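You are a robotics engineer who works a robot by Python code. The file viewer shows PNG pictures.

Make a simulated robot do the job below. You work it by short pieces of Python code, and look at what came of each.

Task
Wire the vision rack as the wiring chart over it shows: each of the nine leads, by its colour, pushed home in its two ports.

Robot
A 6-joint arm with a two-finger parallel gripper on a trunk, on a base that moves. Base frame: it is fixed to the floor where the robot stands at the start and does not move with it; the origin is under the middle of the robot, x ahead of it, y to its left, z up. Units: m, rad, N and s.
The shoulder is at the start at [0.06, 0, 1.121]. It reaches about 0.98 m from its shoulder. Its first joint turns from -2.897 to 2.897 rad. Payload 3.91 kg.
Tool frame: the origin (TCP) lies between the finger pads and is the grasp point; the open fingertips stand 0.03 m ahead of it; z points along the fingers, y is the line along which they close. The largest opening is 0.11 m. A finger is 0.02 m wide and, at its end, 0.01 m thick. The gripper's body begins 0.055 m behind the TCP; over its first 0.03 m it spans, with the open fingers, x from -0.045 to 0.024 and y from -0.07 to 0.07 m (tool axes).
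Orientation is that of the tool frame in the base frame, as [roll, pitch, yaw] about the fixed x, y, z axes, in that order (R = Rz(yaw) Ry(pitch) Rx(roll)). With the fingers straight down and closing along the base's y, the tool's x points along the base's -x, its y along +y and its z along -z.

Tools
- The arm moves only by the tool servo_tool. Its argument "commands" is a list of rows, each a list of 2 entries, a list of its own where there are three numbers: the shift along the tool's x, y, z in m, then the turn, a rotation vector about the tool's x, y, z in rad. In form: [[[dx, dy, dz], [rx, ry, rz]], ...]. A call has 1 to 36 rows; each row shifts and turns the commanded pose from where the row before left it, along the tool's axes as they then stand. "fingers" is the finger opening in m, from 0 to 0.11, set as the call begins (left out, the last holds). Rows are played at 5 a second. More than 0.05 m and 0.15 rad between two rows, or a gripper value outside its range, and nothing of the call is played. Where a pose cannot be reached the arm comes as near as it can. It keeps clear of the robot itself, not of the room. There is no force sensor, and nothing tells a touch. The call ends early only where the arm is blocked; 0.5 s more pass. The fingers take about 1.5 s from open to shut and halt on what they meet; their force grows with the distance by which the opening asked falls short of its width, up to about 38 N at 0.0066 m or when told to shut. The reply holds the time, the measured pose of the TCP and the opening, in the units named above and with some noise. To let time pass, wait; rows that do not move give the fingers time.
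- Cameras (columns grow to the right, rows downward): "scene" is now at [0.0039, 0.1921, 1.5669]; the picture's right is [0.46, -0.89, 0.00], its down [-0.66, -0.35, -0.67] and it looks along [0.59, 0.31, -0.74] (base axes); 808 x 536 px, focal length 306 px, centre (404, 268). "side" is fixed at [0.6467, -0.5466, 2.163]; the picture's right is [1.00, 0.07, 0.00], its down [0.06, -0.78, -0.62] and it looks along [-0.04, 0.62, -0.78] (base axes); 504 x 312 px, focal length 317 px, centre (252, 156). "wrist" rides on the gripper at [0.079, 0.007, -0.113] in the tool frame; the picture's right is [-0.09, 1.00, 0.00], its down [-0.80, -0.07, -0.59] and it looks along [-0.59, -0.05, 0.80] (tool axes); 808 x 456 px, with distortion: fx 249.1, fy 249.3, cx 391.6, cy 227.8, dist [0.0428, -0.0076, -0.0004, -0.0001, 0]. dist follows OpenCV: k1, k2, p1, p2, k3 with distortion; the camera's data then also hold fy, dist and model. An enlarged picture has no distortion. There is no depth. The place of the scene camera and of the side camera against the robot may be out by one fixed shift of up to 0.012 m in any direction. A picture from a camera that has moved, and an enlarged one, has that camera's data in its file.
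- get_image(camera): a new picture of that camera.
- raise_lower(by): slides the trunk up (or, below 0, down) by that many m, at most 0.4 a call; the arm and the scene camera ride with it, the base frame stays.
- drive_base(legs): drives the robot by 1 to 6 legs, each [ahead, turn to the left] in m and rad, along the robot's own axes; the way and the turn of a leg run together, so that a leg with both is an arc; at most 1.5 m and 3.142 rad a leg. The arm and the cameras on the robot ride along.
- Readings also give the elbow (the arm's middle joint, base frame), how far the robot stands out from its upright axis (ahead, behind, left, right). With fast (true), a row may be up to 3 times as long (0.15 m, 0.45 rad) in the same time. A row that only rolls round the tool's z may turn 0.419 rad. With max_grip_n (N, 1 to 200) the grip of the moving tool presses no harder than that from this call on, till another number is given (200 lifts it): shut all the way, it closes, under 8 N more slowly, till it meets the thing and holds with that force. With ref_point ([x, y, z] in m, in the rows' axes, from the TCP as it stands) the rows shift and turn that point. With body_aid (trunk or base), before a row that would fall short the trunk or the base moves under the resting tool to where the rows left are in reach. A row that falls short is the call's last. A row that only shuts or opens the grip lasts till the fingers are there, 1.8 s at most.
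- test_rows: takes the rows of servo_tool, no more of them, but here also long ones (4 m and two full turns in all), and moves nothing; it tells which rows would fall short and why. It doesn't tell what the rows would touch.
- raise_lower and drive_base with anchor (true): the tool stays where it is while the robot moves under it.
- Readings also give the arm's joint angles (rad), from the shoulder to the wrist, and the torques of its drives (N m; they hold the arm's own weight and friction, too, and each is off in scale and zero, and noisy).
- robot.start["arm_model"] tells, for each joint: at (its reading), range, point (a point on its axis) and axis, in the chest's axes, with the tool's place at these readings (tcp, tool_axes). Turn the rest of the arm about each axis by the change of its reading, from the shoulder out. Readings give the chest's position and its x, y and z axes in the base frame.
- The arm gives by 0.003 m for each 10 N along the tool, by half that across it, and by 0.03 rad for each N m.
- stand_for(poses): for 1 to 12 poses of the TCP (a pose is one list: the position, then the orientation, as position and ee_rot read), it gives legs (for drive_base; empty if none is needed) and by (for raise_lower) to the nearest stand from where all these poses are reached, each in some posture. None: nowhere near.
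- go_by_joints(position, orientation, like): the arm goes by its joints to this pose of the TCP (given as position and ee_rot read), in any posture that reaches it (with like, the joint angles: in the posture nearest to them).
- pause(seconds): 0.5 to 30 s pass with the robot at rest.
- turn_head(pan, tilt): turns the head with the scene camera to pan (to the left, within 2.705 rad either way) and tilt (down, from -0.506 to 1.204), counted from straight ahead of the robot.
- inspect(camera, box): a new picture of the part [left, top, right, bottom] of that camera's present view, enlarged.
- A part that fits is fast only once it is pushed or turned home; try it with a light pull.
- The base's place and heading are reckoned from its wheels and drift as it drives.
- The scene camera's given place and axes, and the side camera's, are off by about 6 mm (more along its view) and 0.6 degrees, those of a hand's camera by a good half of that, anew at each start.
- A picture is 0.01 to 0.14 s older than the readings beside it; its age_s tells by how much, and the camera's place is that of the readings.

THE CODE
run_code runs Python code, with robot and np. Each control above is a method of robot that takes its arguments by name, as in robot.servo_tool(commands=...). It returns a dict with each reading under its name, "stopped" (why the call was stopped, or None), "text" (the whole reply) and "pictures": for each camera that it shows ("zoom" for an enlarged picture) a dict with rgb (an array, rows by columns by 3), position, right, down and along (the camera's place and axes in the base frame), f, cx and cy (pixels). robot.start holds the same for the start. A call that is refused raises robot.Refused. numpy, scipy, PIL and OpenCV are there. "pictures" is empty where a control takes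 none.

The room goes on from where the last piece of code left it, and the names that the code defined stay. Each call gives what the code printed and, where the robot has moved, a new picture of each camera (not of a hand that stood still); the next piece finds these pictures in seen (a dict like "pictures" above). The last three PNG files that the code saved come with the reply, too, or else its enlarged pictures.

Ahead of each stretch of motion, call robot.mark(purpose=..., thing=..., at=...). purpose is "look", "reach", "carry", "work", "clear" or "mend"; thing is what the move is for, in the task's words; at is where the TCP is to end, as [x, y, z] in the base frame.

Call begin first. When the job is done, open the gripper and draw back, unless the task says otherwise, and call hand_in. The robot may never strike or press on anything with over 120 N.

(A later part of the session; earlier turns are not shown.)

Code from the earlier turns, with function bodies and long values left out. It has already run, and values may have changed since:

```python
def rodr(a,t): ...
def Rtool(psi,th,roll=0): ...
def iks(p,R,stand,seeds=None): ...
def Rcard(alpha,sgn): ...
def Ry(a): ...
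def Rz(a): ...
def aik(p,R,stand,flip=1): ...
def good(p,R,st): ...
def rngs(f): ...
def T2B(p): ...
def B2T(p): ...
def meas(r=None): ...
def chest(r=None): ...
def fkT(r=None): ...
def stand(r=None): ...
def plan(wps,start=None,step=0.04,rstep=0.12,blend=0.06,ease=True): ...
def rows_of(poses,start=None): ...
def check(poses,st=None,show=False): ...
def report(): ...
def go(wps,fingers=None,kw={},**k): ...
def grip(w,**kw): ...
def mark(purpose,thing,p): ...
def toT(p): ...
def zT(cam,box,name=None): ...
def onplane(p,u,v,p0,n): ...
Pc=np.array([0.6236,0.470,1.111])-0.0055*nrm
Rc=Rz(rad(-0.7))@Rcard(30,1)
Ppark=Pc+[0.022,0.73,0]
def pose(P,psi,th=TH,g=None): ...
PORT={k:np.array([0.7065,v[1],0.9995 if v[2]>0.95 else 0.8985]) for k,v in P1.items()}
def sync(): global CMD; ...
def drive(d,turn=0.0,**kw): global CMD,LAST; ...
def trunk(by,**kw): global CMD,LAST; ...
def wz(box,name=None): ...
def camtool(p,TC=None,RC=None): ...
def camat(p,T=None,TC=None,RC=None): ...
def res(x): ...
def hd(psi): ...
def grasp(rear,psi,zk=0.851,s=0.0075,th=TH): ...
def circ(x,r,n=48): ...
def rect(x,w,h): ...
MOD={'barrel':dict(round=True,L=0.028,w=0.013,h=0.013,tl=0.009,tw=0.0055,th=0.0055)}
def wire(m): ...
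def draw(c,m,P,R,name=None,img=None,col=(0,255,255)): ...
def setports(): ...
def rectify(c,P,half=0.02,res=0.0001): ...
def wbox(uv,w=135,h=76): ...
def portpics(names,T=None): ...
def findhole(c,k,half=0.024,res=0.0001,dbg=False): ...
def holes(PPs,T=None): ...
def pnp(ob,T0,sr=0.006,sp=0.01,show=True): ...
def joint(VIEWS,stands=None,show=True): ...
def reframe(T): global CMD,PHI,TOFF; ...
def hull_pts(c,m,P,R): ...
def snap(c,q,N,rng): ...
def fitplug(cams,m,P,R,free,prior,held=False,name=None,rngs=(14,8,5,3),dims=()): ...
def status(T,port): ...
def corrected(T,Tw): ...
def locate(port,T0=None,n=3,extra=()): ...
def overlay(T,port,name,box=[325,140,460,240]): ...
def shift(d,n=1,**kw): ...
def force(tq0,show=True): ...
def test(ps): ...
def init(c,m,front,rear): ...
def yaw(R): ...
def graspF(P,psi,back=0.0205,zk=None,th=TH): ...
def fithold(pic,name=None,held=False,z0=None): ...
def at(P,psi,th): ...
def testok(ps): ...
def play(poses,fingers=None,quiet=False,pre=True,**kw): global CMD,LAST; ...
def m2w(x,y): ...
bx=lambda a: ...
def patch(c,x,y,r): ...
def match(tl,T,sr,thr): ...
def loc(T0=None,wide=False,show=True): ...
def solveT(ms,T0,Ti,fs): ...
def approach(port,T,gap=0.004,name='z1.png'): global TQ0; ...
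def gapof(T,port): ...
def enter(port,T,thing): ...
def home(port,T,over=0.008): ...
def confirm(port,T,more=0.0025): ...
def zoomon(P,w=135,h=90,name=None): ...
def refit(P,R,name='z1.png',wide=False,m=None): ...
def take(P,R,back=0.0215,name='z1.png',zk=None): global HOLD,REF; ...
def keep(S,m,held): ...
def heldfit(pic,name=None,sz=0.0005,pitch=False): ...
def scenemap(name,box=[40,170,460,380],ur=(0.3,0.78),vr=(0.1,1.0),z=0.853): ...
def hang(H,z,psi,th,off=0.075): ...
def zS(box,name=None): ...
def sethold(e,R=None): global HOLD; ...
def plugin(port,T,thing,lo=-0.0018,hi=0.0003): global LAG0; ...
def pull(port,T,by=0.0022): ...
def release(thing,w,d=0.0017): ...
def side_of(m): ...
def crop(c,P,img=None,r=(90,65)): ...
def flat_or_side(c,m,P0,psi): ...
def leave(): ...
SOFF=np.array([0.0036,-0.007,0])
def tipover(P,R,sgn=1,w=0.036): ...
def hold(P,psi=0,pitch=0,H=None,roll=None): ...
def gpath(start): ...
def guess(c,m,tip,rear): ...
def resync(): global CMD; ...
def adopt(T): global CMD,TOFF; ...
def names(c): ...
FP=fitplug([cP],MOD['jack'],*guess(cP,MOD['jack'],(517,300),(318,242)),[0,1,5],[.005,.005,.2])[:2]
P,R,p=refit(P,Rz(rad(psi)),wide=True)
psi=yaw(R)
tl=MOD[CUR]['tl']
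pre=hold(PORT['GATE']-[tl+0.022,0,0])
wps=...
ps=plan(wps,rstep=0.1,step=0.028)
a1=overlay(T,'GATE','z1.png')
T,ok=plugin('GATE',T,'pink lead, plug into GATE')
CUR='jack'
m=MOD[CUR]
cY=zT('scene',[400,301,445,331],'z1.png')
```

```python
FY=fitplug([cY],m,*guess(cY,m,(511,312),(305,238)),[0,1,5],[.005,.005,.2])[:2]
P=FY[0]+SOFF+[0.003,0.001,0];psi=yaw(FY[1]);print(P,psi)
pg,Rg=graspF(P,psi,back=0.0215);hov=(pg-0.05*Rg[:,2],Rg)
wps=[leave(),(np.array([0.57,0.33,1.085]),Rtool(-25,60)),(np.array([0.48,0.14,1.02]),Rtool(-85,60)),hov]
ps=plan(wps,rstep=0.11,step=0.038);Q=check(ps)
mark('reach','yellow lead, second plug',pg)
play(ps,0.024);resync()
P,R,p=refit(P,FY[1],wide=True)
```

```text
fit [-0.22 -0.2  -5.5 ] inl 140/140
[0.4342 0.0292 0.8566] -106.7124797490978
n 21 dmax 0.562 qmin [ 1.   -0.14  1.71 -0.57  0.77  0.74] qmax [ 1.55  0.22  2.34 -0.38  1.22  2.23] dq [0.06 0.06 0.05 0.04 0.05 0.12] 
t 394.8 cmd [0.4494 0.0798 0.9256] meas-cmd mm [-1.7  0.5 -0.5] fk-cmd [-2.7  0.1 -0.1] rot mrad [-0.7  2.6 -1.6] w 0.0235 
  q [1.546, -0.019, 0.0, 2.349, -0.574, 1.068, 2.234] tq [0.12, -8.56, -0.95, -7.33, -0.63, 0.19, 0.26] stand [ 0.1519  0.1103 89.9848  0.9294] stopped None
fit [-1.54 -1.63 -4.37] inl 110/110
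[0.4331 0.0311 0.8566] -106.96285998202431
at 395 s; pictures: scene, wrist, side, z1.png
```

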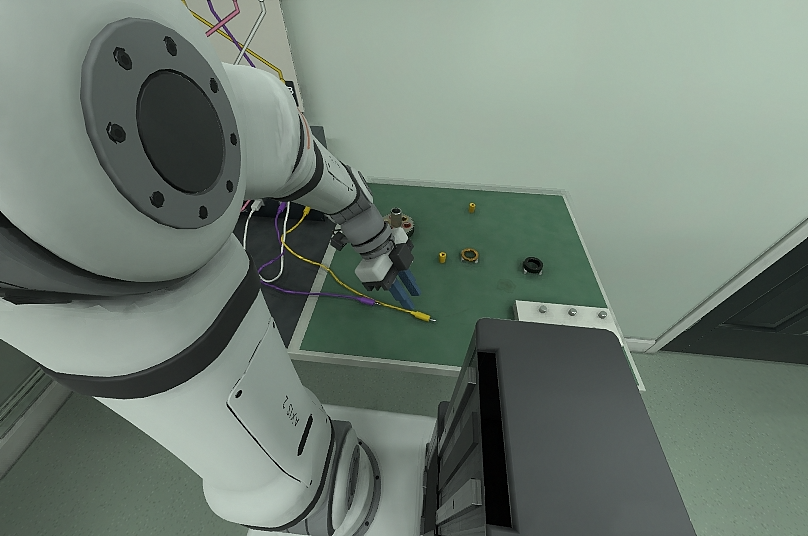

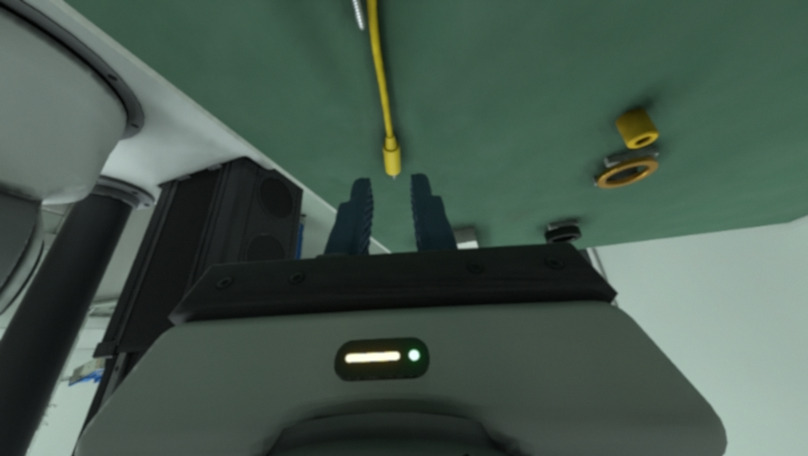

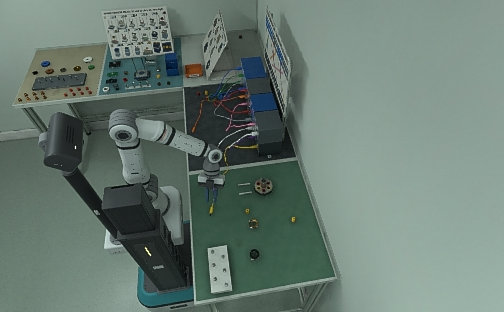

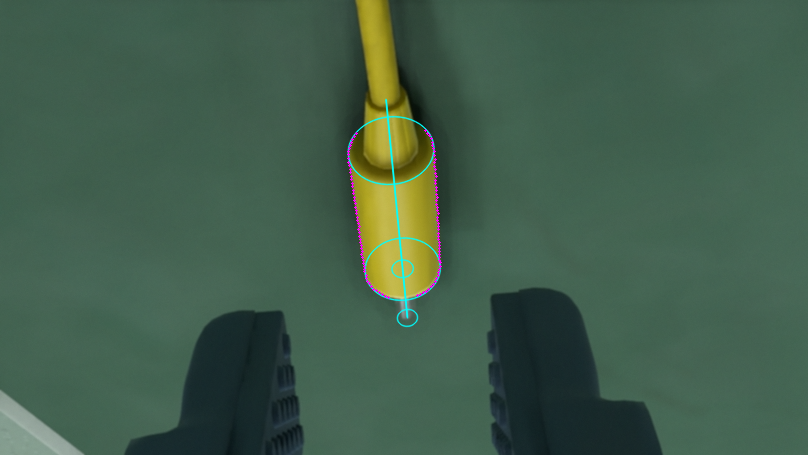

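```python
take(P,R,back=0.0215)
```

```text
t 396.5 cmd [0.4412 0.0577 0.8823] meas-cmd mm [-0.3 -1.2  0.7] fk-cmd [-1.2 -0.9 -0.1] rot mrad [-1.6  2.8 -2.3] w 0.0107 
  q [1.618, 0.058, 0.0, 2.416, -0.651, 0.929, 2.288] tq [0.07, -9.68, -1.16, -6.72, -0.54, 0.12, 0.19] stand [ 0.152   0.1102 89.9848  0.9294] stopped None
fit [-0.33  0.39 -0.68 -0.6 ] inl 108/108
in hand [21.1669  0.394   4.5184]
at 397 s; pictures: scene, wrist, side, z1.png
```

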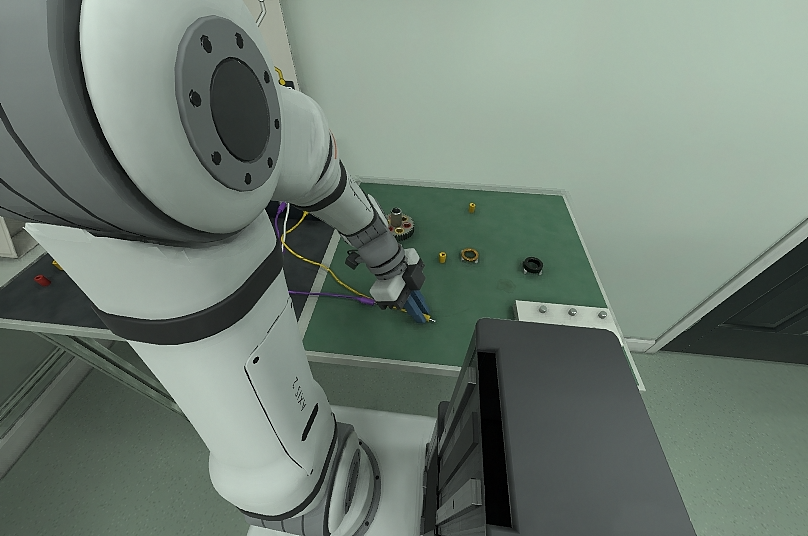

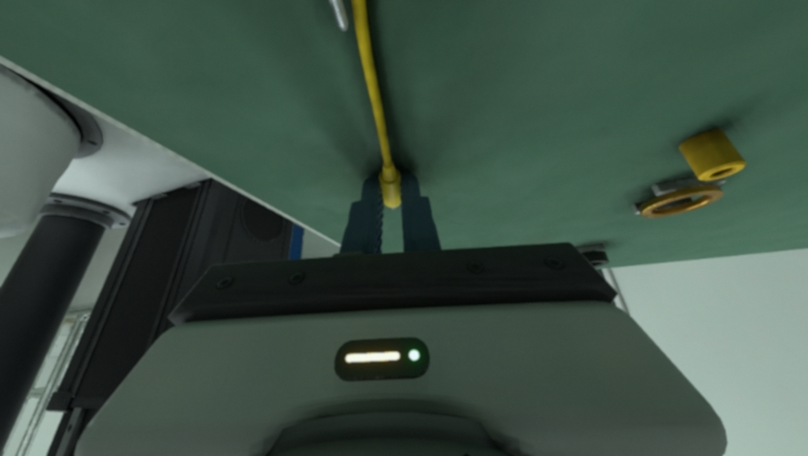

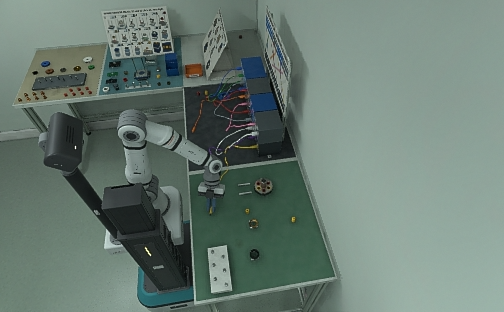

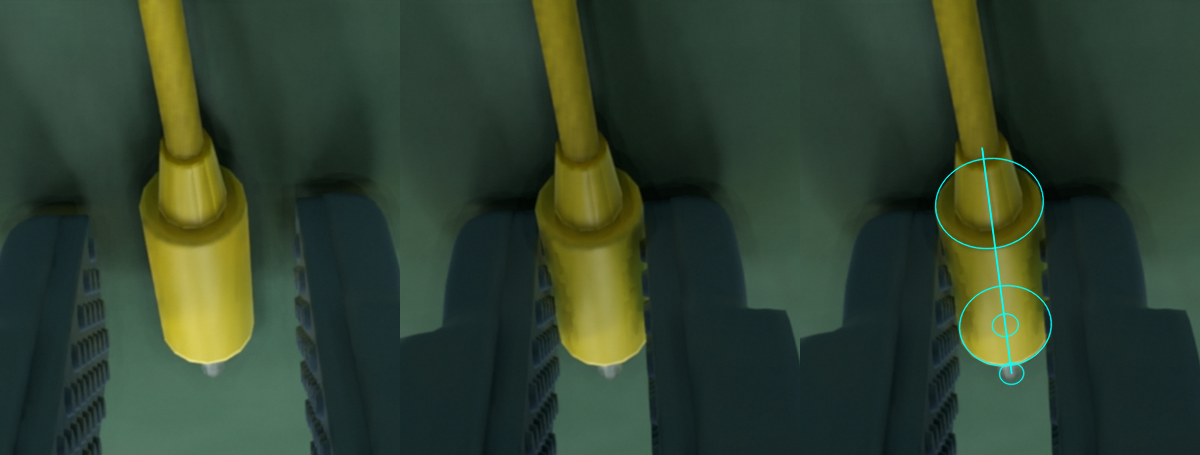

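```python
psi=yaw(R);tl=MOD[CUR]['tl'];pre=hold(PORT['PULSE']-[tl+0.022,0,0])
mark('carry','yellow lead, plug to PULSE',pre[0])
wps=[at(P+[0.004,0.008,0.05],psi+2,60),at(np.array([0.495,0.15,1.07]),-75,58),at(np.array([0.535,0.36,1.11]),-35,56),at(np.array([0.59,0.525,1.06]),-8,59),at(np.array([0.645,0.5515,1.006]),0,60),pre]
ps=plan(wps,rstep=0.1,step=0.032);Q=check(ps);play(ps)
T=loc(wide=True);status(T,'PULSE');a1=overlay(T,'PULSE','z1.png')
heldfit(a1,'z2.png');heldfit(a1,sz=0.003);heldfit(a1,sz=0.003,pitch=True);
zT('scene',[215,160,430,335],'z3.png');
```

```text
n 26 dmax 0.610 qmin [ 0.69 -0.19  1.52 -0.63  0.91  1.  ] qmax [ 1.61  0.38  2.4  -0.46  1.39  2.26] dq [0.07 0.05 0.05 0.03 0.07 0.07] 
t 402.2 cmd [0.643  0.5515 1.0265] meas-cmd mm [ 2.   0.6 -0.9] fk-cmd [ 0.4 -0.4 -0.2] rot mrad [-1.4  3.6 -1.4] w 0.0107 
  q [0.796, 0.377, 0.0, 1.522, -0.459, 0.908, 1.0] tq [-0.44, -19.21, -1.05, -9.55, -0.6, -0.66, 0.23] stand [ 0.1519  0.1104 89.9848  0.9294] stopped None
loc n 123 inl 118 med 0.04 mm T-CMD mm [ 1.69  0.68 -0.93] mrad [-0.8  7.3 -4.1]
PULSE tip-port mm [-20.5    0.49  -1.23] face gap 34.50 roll,pitch,yaw deg [-0.04  0.42 -0.24]
fit [ 0.05 -0.1   0.22] inl 49/51
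held fit [21.2128 -0.1023  4.7382] HOLD [21.1669  0.      4.5184]
fit [-0.05 -0.1   0.29] inl 49/51
held fit [21.1217 -0.0961  4.8063] HOLD [21.1669  0.      4.5184]
fit [  1.15  -0.17  -0.28 -18.47] inl 48/50
held fit [22.3197 -0.1679  4.2339] HOLD [21.1669  0.      4.5184]
at 402 s; pictures: scene, wrist, side, z1.png, z2.png, z3.png
```

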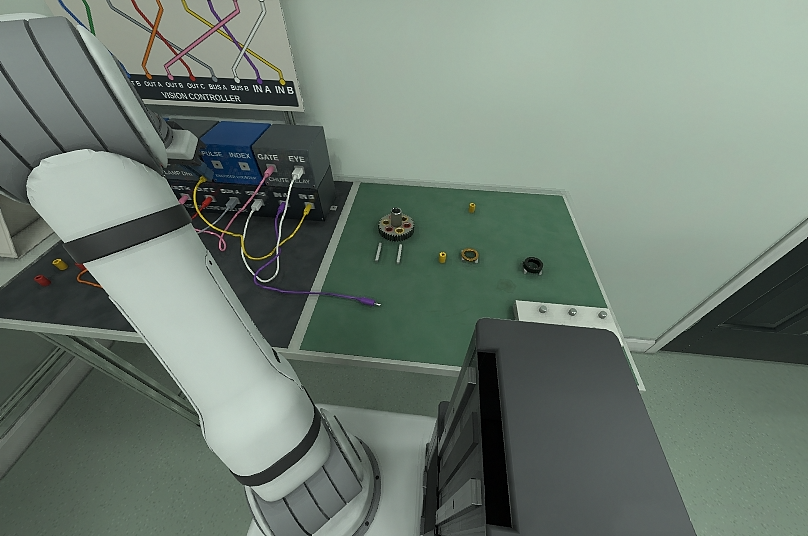

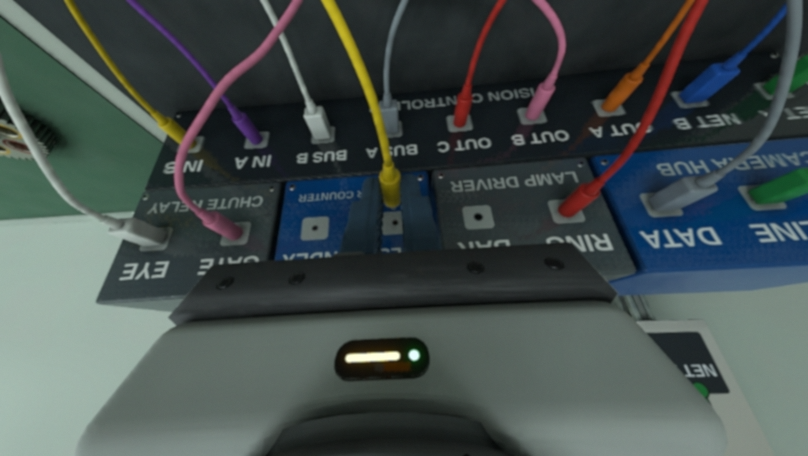

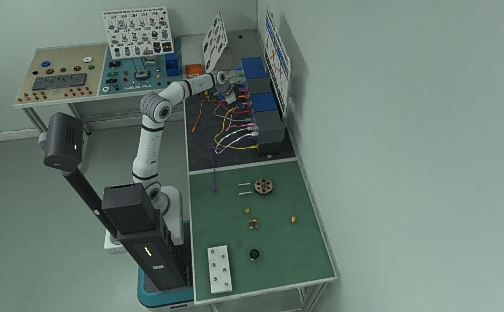

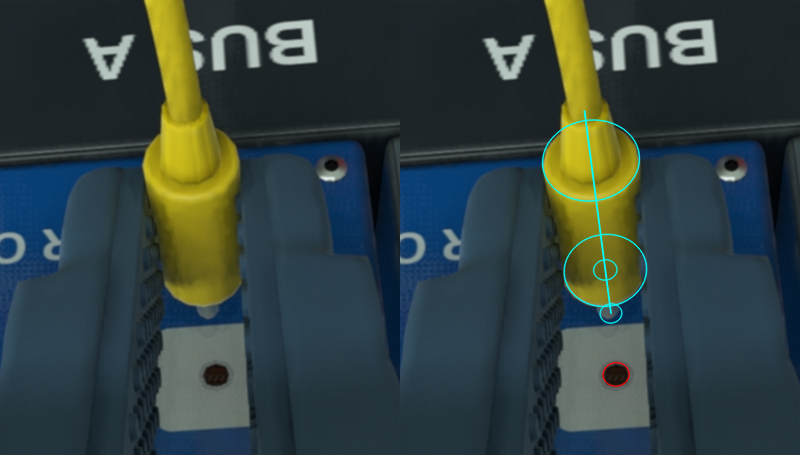

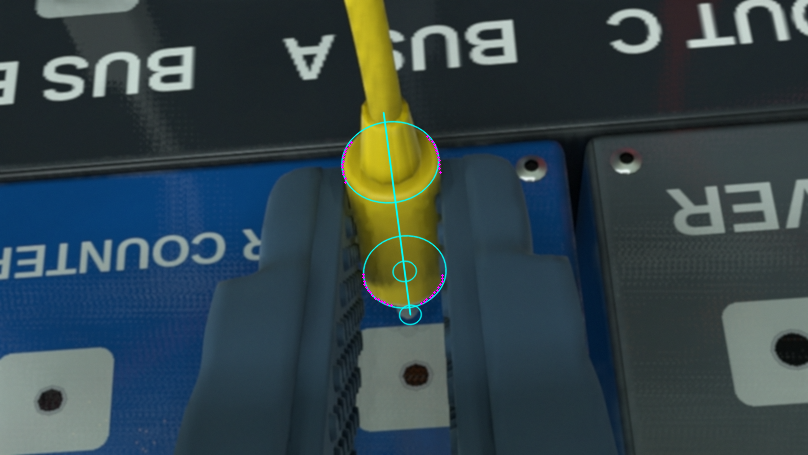

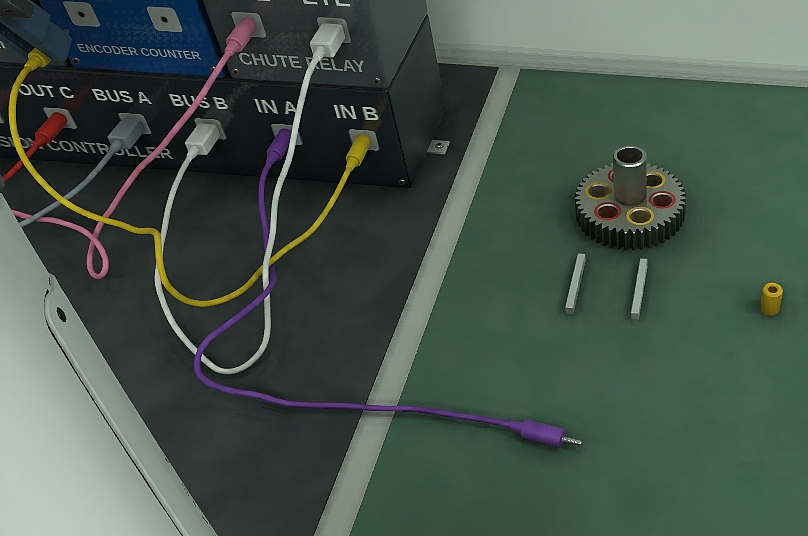

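```python
adopt(T); sethold([0.0214,-0.00028,0.00465]); T,ok=plugin('PULSE',T,'yellow lead, plug into PULSE'); print(ok)
```

```text
loc n 100 inl 99 med 0.03 mm T-CMD mm [-0.28 -0.89 -0.44] mrad [ 0.3  3.3 -7.4]
PULSE tip-port mm [-4.23 -1.06 -0.36] face gap 18.23 roll,pitch,yaw deg [ 0.01 -0.1  -0.24]
loc n 102 inl 102 med 0.03 mm T-CMD mm [-0.96 -0.87 -0.15] mrad [-0.7  3.8 -4.7]
PULSE tip-port mm [3.81 0.11 0.27] face gap 10.19 roll,pitch,yaw deg [-0.06  0.03  0.16]
force on plug N [1.9 1.1 0.5]
loc n 92 inl 92 med 0.03 mm T-CMD mm [-8.82 -0.83  0.32] mrad [-3.6 18.  -5. ]
PULSE tip-port mm [14.58  0.06  0.15] face gap -0.58 roll,pitch,yaw deg [-0.22  0.85  0.13]
force on plug N [22.   1.9  1.7]
lag 0.00853804840334027
PULSE tip-port mm [14.55  0.04  0.27] face gap -0.55 roll,pitch,yaw deg [-0.03 -0.12  0.28]
force on plug N [-2.9  0.2  0.5]
came out by 0.04 mm
True
at 406 s; pictures: scene, wrist, side, z3.png
```

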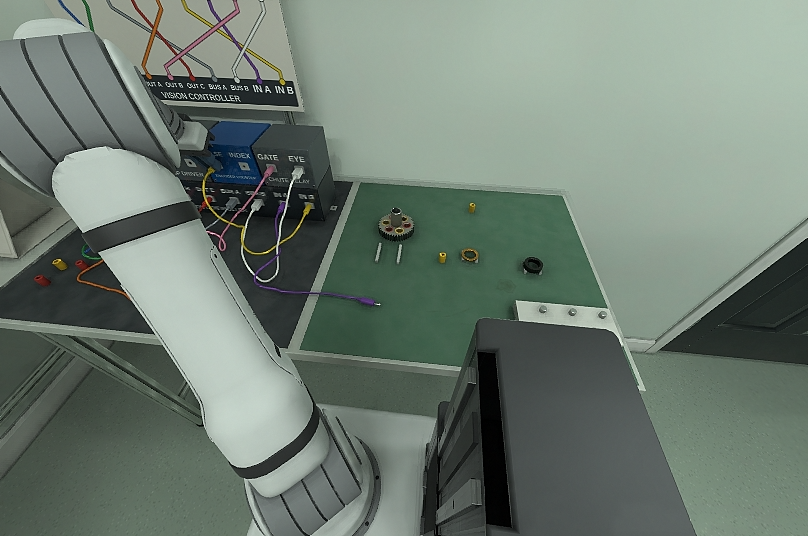

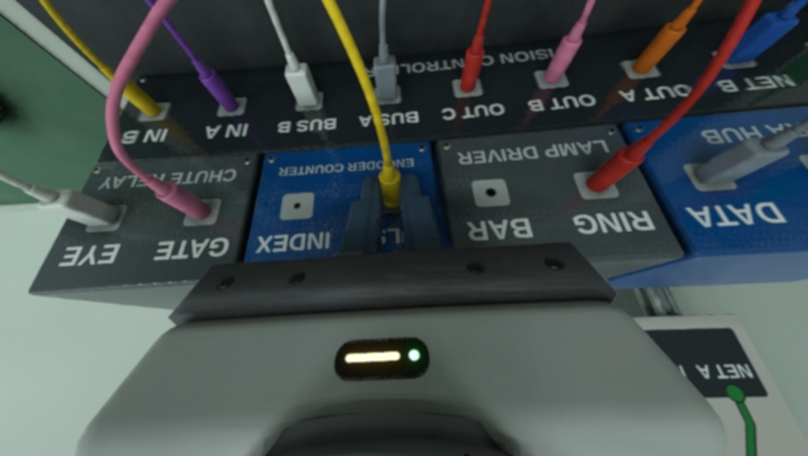

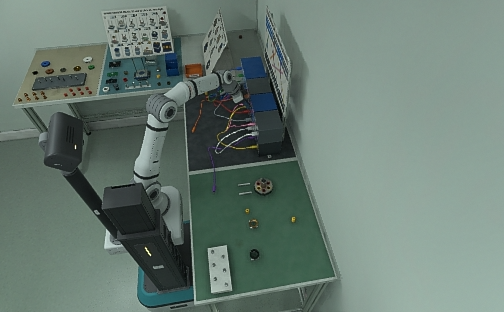

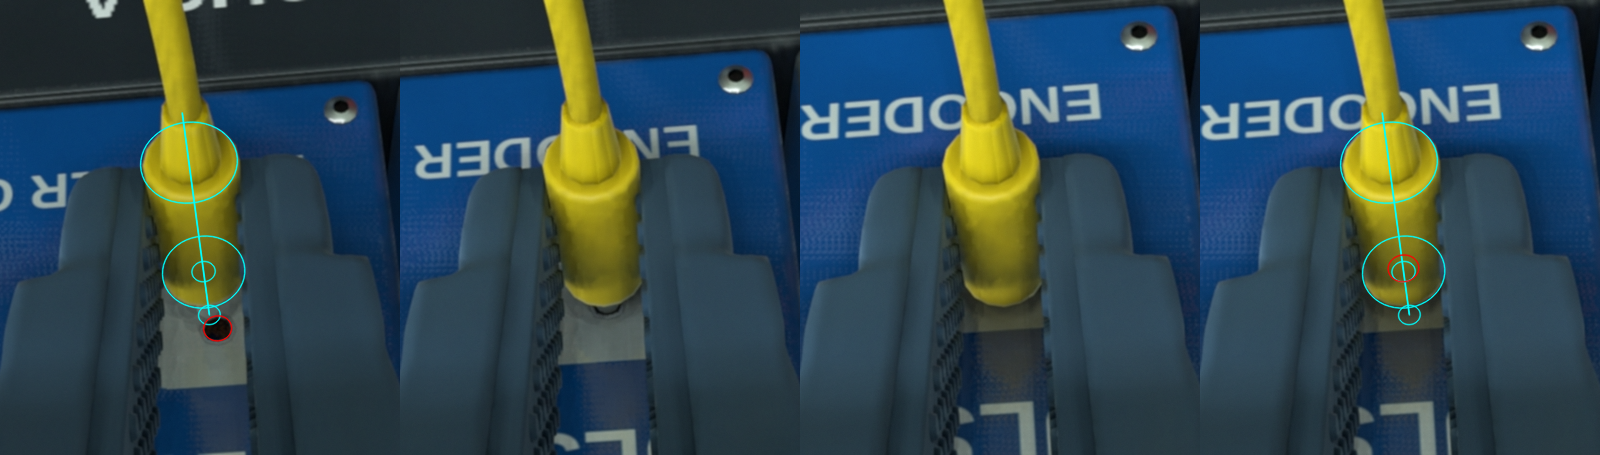

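```python
release('yellow lead, plug in PULSE',0.024)
cP=zT('scene',[345,285,390,315])
FP=fitplug([cP],m,*FP,[0,1,5],[.005,.005,.2],rngs=(25,14,8,5,3),name='z1.png')[:2]
P=FP[0]+SOFF+[0.002,0.002,0];psi=yaw(FP[1]);print(P,psi)
pg,Rg=graspF(P,psi,back=0.0215);hov=(pg-0.05*Rg[:,2],Rg)
wps=[leave(),(np.array([0.575,0.47,1.09]),Rtool(-20,60)),(np.array([0.495,0.26,1.03]),Rtool(-80,60)),hov]
ps=plan(wps,rstep=0.11,step=0.038);Q=check(ps)
```

```text
fit [ 0.09 -2.01 35.17] inl 136/139
[0.4584 0.146  0.8566] -100.75157527728531
n 20 dmax 0.631 qmin [ 0.78 -0.02  1.43 -0.55  0.93  0.93] qmax [ 1.2   0.41  2.26 -0.43  1.35  2.39] dq [0.05 0.06 0.07 0.03 0.06 0.12]
at 407 s; pictures: scene, wrist, side, z1.png
```

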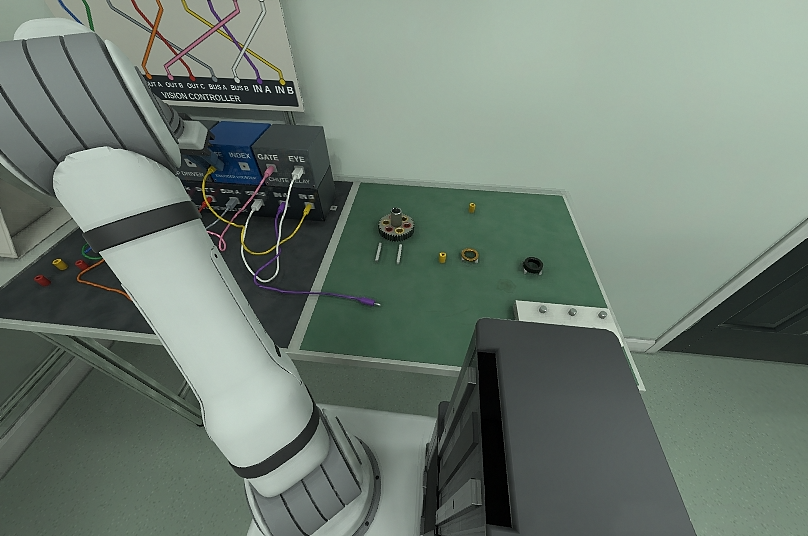

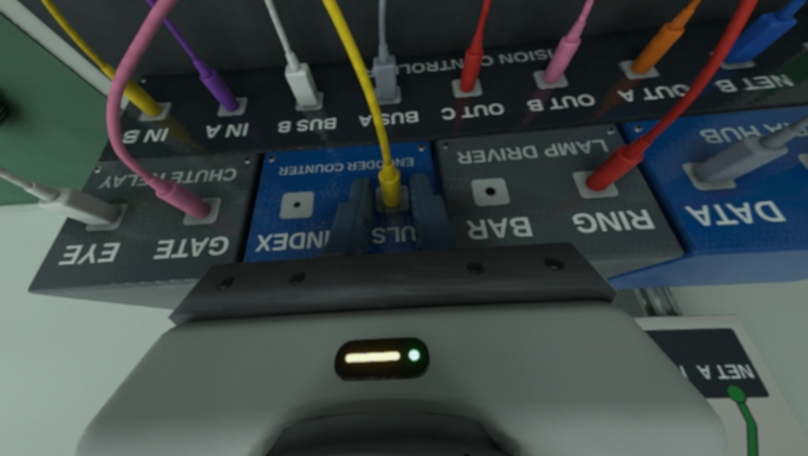

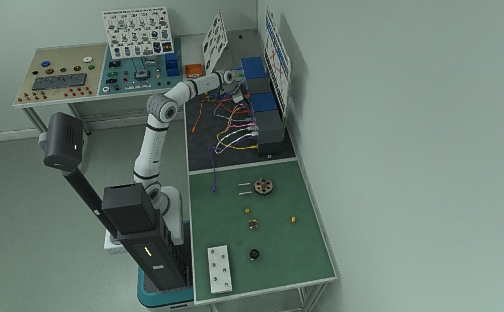

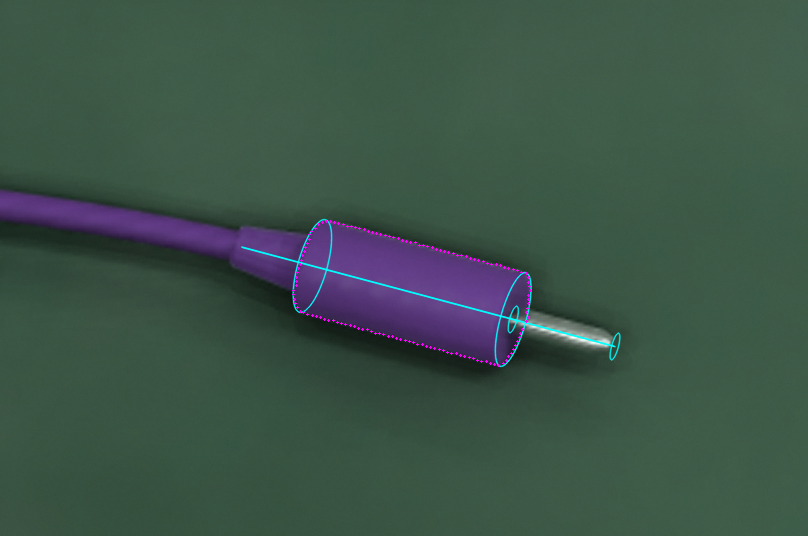

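```python
mark('reach','purple lead, second plug',pg)
play(ps,0.024);resync()
P,R,p=refit(P,FP[1],wide=True)
```

```text
t 411.5 cmd [0.4682 0.1979 0.9256] meas-cmd mm [ 1.  -0.1 -0.1] fk-cmd [ 1.2 -1.  -1.2] rot mrad [ 1.5 -0.8  3.9] w 0.0241 
  q [1.208, 0.058, 0.0, 2.262, -0.483, 1.161, 2.391] tq [0.03, -9.89, -1.29, -7.77, -0.54, 0.22, 0.17] stand [ 0.1542  0.1108 89.9848  0.9291] stopped None
fit [ 0.68  0.81 -7.28] inl 110/110
[0.459  0.1451 0.8566] -101.16865728382915
at 411 s; pictures: scene, wrist, side, z1.png
```

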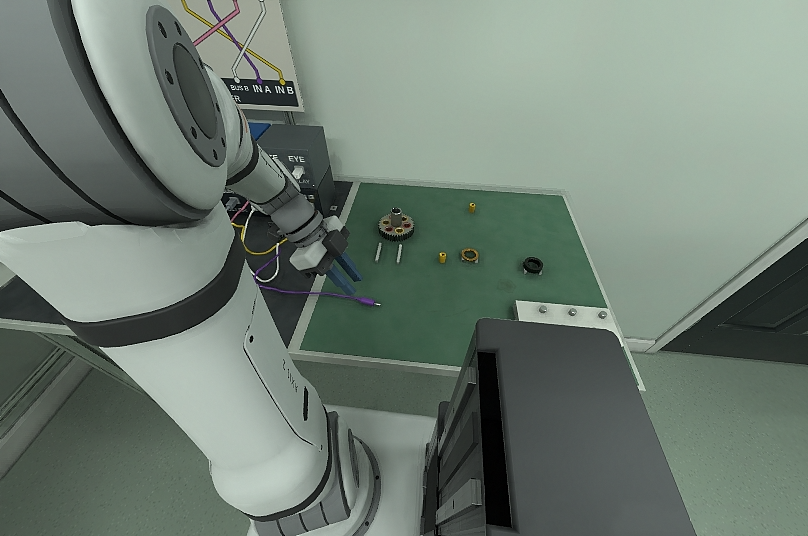

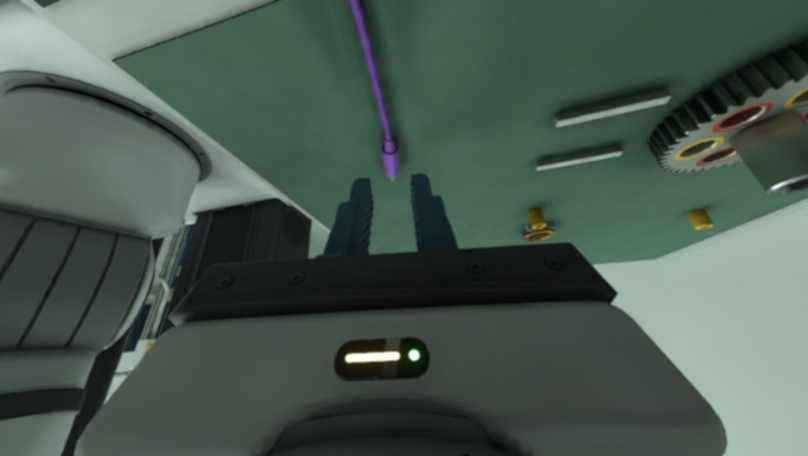

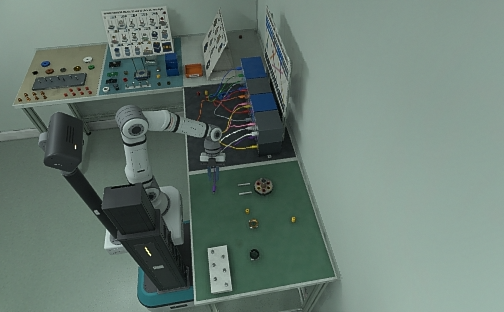

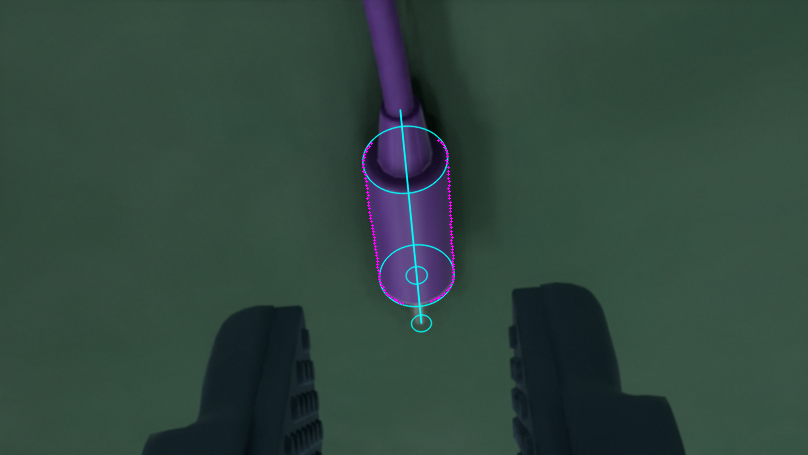

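```python
take(P,R,back=0.0215)
```

```text
t 413.4 cmd [0.4644 0.1725 0.8823] meas-cmd mm [-0.9  0.7  2.9] fk-cmd [-0.2 -0.3  1.4] rot mrad [-1.1  1.6  1.1] w 0.0107 
  q [1.271, 0.108, 0.0, 2.344, -0.539, 1.026, 2.428] tq [0.42, -10.43, -0.85, -6.62, -0.45, 0.28, 0.18] stand [ 0.1541  0.1107 89.9848  0.9291] stopped None
fit [ 0.29  0.73 -0.88  0.25] inl 107/108
in hand [21.7949  0.7342  4.3192]
at 413 s; pictures: scene, wrist, side, z1.png
```

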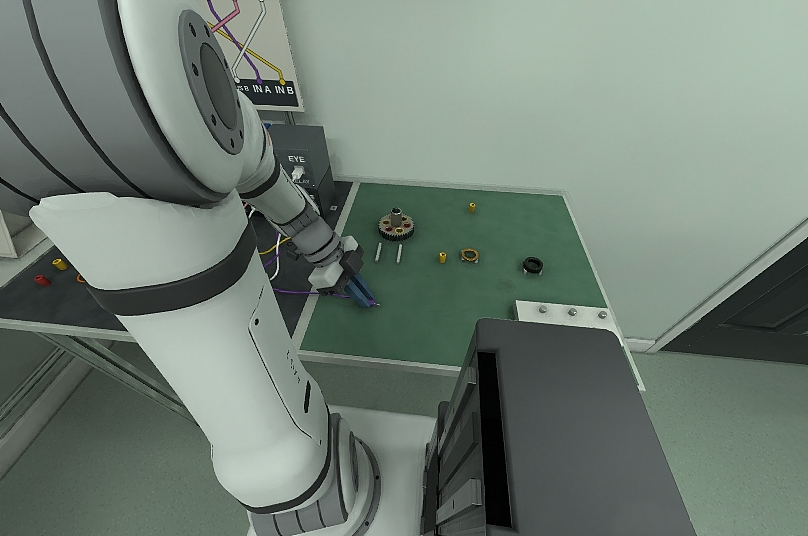

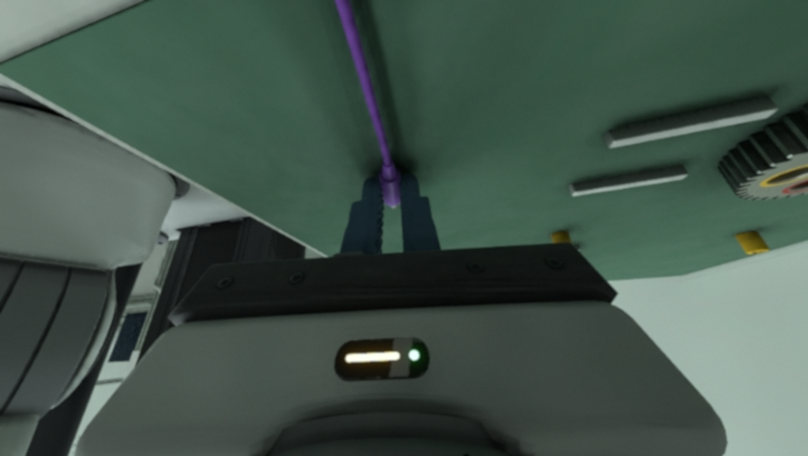

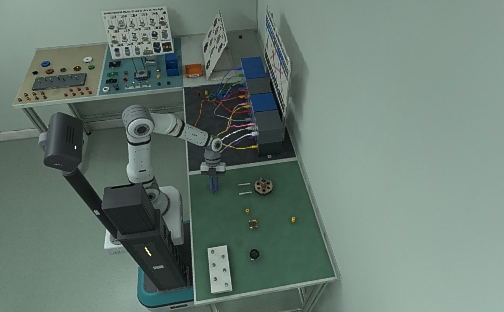

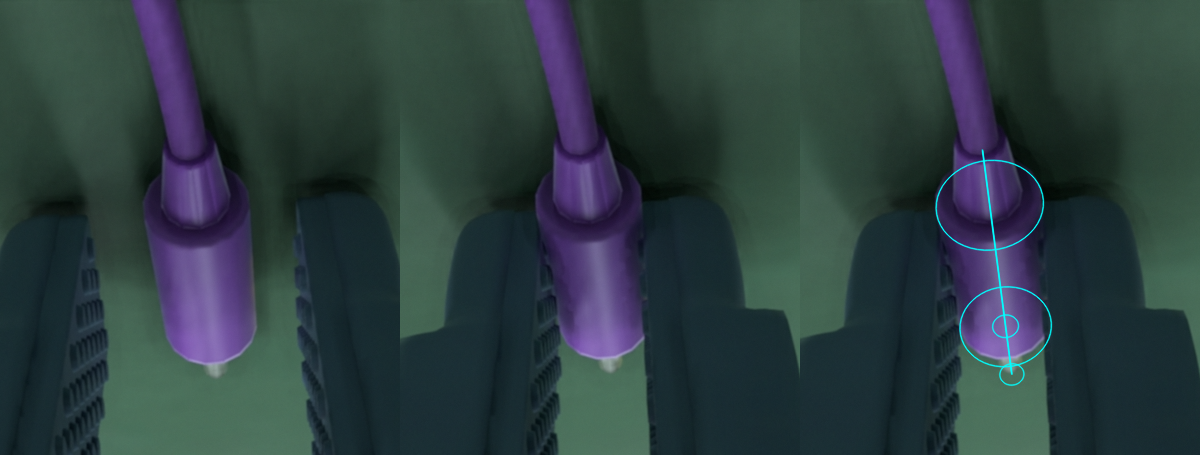

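```python
psi=yaw(R);tl=MOD[CUR]['tl'];pre=hold(PORT['INDEX']-[tl+0.022,0,0])
mark('carry','purple lead, plug to INDEX',pre[0])
wps=[at(P+[0.003,0.008,0.05],psi+2,60),at(np.array([0.50,0.25,1.06]),-65,58),at(np.array([0.57,0.44,1.08]),-18,58),at(np.array([0.64,0.4855,1.012]),0,60),pre]
ps=plan(wps,rstep=0.1,step=0.032);Q=check(ps);play(ps)
T=loc(wide=True);status(T,'INDEX');a1=overlay(T,'INDEX','z1.png')
heldfit(a1,'z2.png');heldfit(a1,sz=0.003);heldfit(a1,'z3.png',sz=0.003,pitch=True);
```

```text
n 22 dmax 0.569 qmin [ 0.75 -0.11  1.69 -0.58  0.82  0.93] qmax [ 1.26  0.26  2.33 -0.45  1.39  2.41] dq [0.05 0.05 0.05 0.04 0.09 0.11] 
t 418.3 cmd [0.6424 0.4855 1.0267] meas-cmd mm [0.7 1.3 0.4] fk-cmd [-0.9  1.   0.4] rot mrad [-5.7  2.6 -3.9] w 0.0107 
  q [0.883, 0.264, 0.0, 1.682, -0.445, 0.833, 0.932] tq [-0.67, -16.66, -0.82, -9.42, -0.54, -0.58, 0.21] stand [ 0.154   0.1108 89.9848  0.9291] stopped None
loc n 108 inl 105 med 0.04 mm T-CMD mm [-1.17  1.04  0.81] mrad [-3.   7.7 -6.9]
INDEX tip-port mm [-23.38   0.66   0.49] face gap 37.38 roll,pitch,yaw deg [-0.18  0.44 -0.4 ]
fit [-0.53 -0.14 -0.63] inl 45/49
held fit [21.2643 -0.1423  3.6936] HOLD [21.7949  0.      4.3192]
fit [-0.37 -0.16 -0.73] inl 44/49
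held fit [21.4209 -0.1593  3.589 ] HOLD [21.7949  0.      4.3192]
fit [  0.52  -0.19  -1.1  -18.61] inl 45/48
held fit [22.3146 -0.1944  3.2151] HOLD [21.7949  0.      4.3192]
at 418 s; pictures: scene, wrist, side, z1.png, z2.png, z3.png
```

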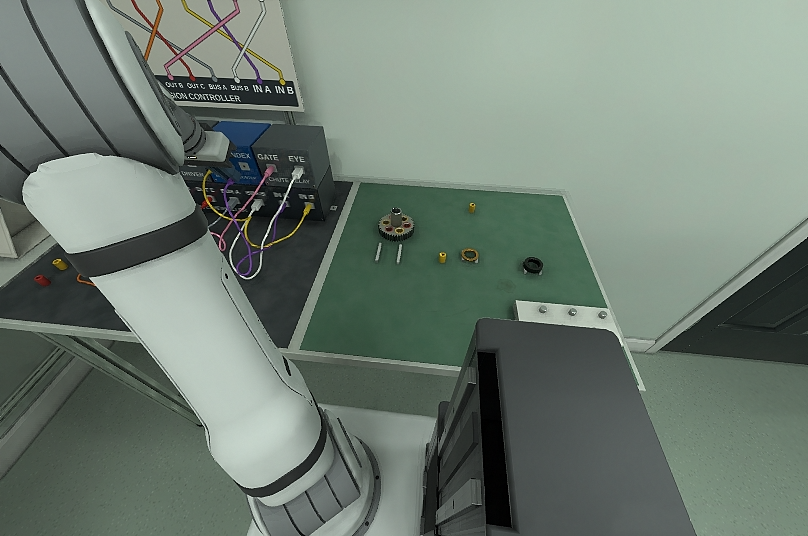

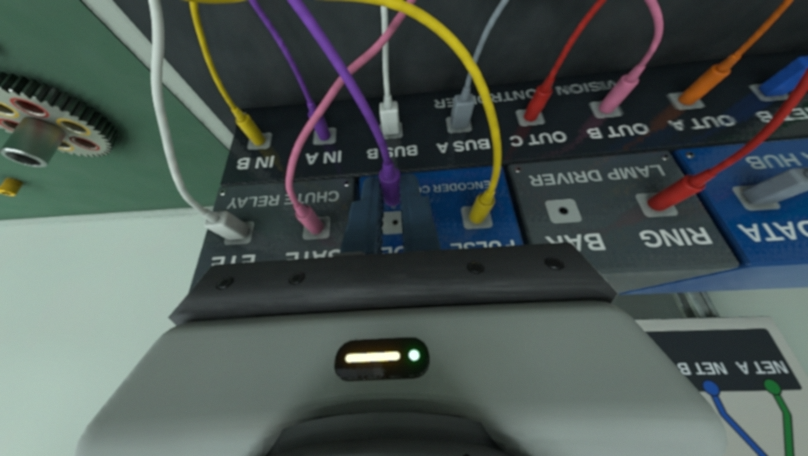

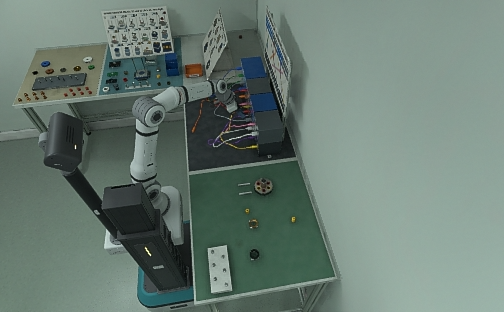

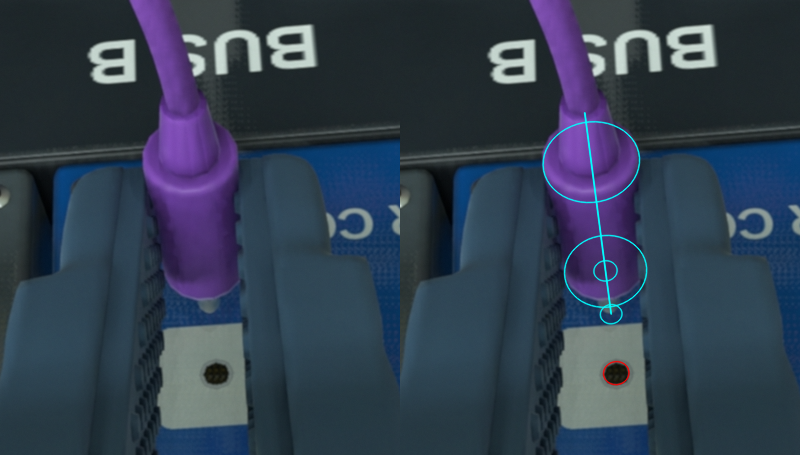

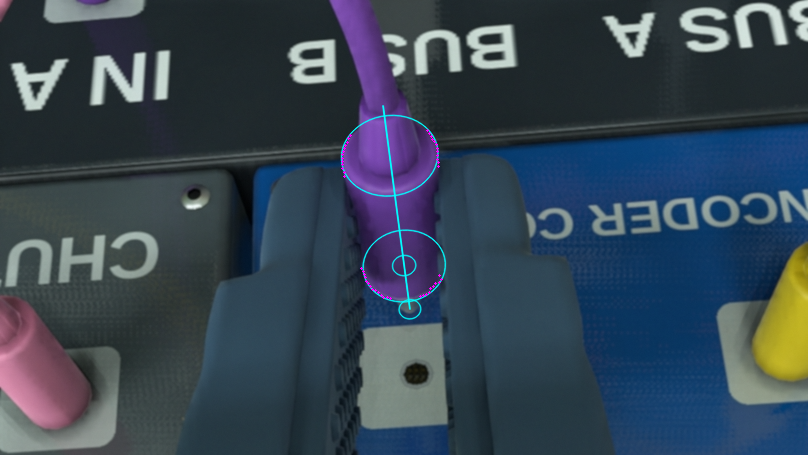

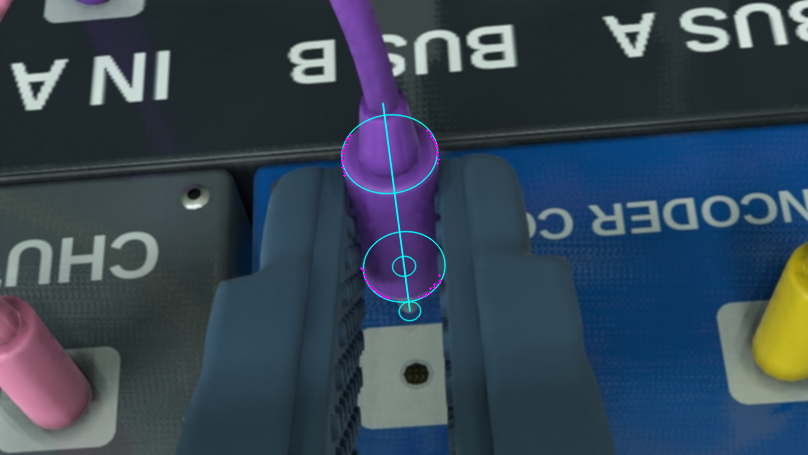

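```python
adopt(T); sethold([0.0211,-0.00022,0.00385]); T,ok=plugin('INDEX',T,'purple lead, plug into INDEX'); print(ok)
```

```text
loc n 89 inl 88 med 0.03 mm T-CMD mm [ 0.71 -0.74  0.43] mrad [-1.7  4.6 -3. ]
INDEX tip-port mm [-3.27 -0.73  0.46] face gap 17.27 roll,pitch,yaw deg [-0.09 -0.05  0.08]
loc n 80 inl 79 med 0.03 mm T-CMD mm [-0.71 -0.92  0.75] mrad [ 4.   4.5 -2.7]
INDEX tip-port mm [ 3.09 -0.02  0.33] face gap 10.91 roll,pitch,yaw deg [ 0.33 -0.01  0.02]
force on plug N [ 2.6  0.7 -1.6]
loc n 73 inl 72 med 0.03 mm T-CMD mm [-8.1  -0.9   1.29] mrad [ 2.2 21.6 -2.5]
INDEX tip-port mm [14.22 -0.04  0.16] face gap -0.22 roll,pitch,yaw deg [0.22 0.97 0.03]
force on plug N [22.6  1.  -1.4]
lag 0.008813373153522042
INDEX tip-port mm [14.12 -0.05  0.34] face gap -0.12 roll,pitch,yaw deg [ 0.42 -0.21  0.1 ]
force on plug N [-4.9  0.3 -1.6]
came out by 0.10 mm
True
at 422 s; pictures: scene, wrist, side, z3.png
```

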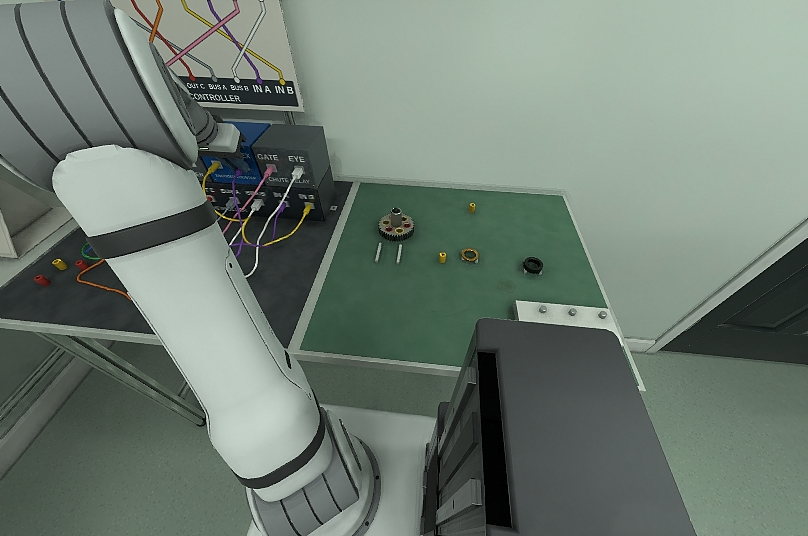

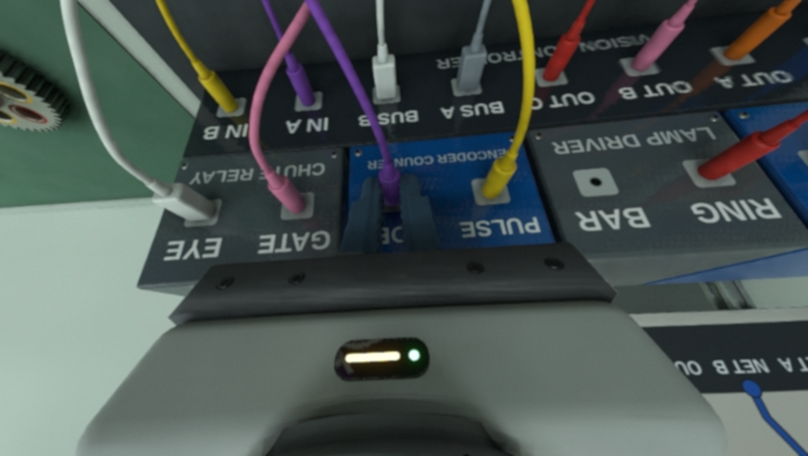

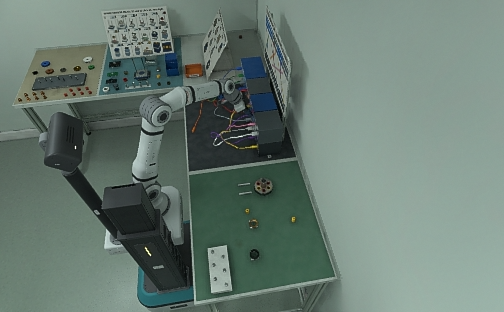

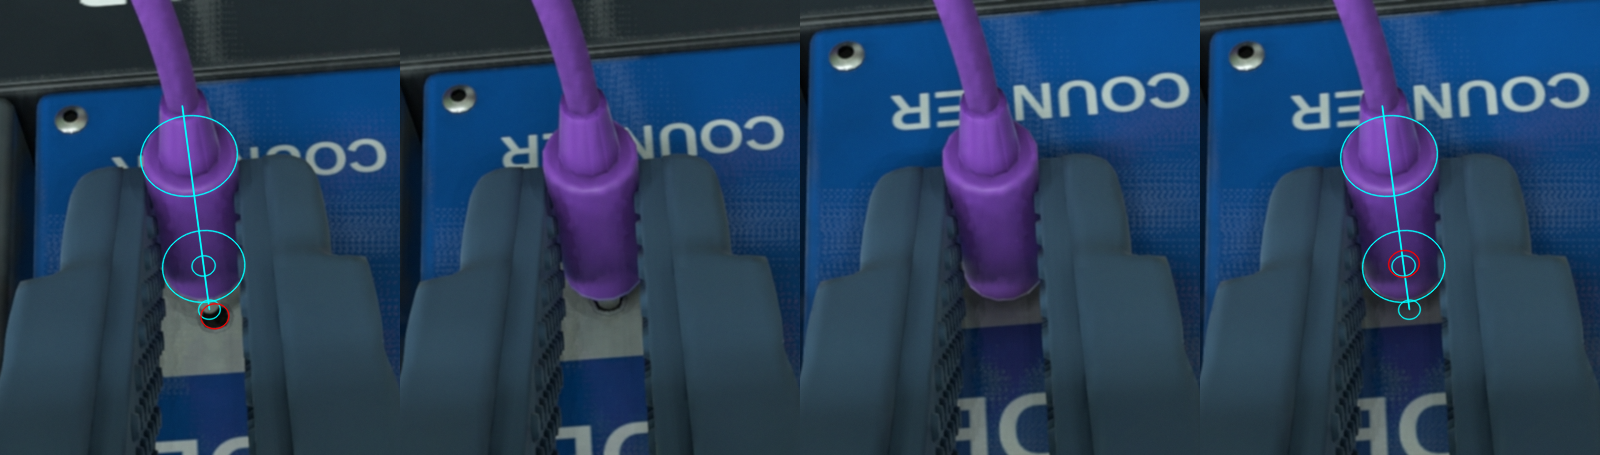

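```python
release('purple lead, plug in INDEX',0.024)
CUR='barrel';m=MOD[CUR]
print(Pc,Ppark,Rc)
cS=zS([183,80,255,140],'z1.png');cS2=zS([184,121,208,137],'z2.png')
cB=zT('scene',[20,220,150,310],'z3.png')
```

```text
[0.6284 0.47   1.1082] [0.6504 1.2    1.1082] [[-0.2606 -0.8659 -0.4269]
 [-0.8629  0.0106  0.5053]
 [-0.433   0.5    -0.75  ]]
at 423 s; pictures: scene, wrist, side, z1.png, z2.png, z3.png
```

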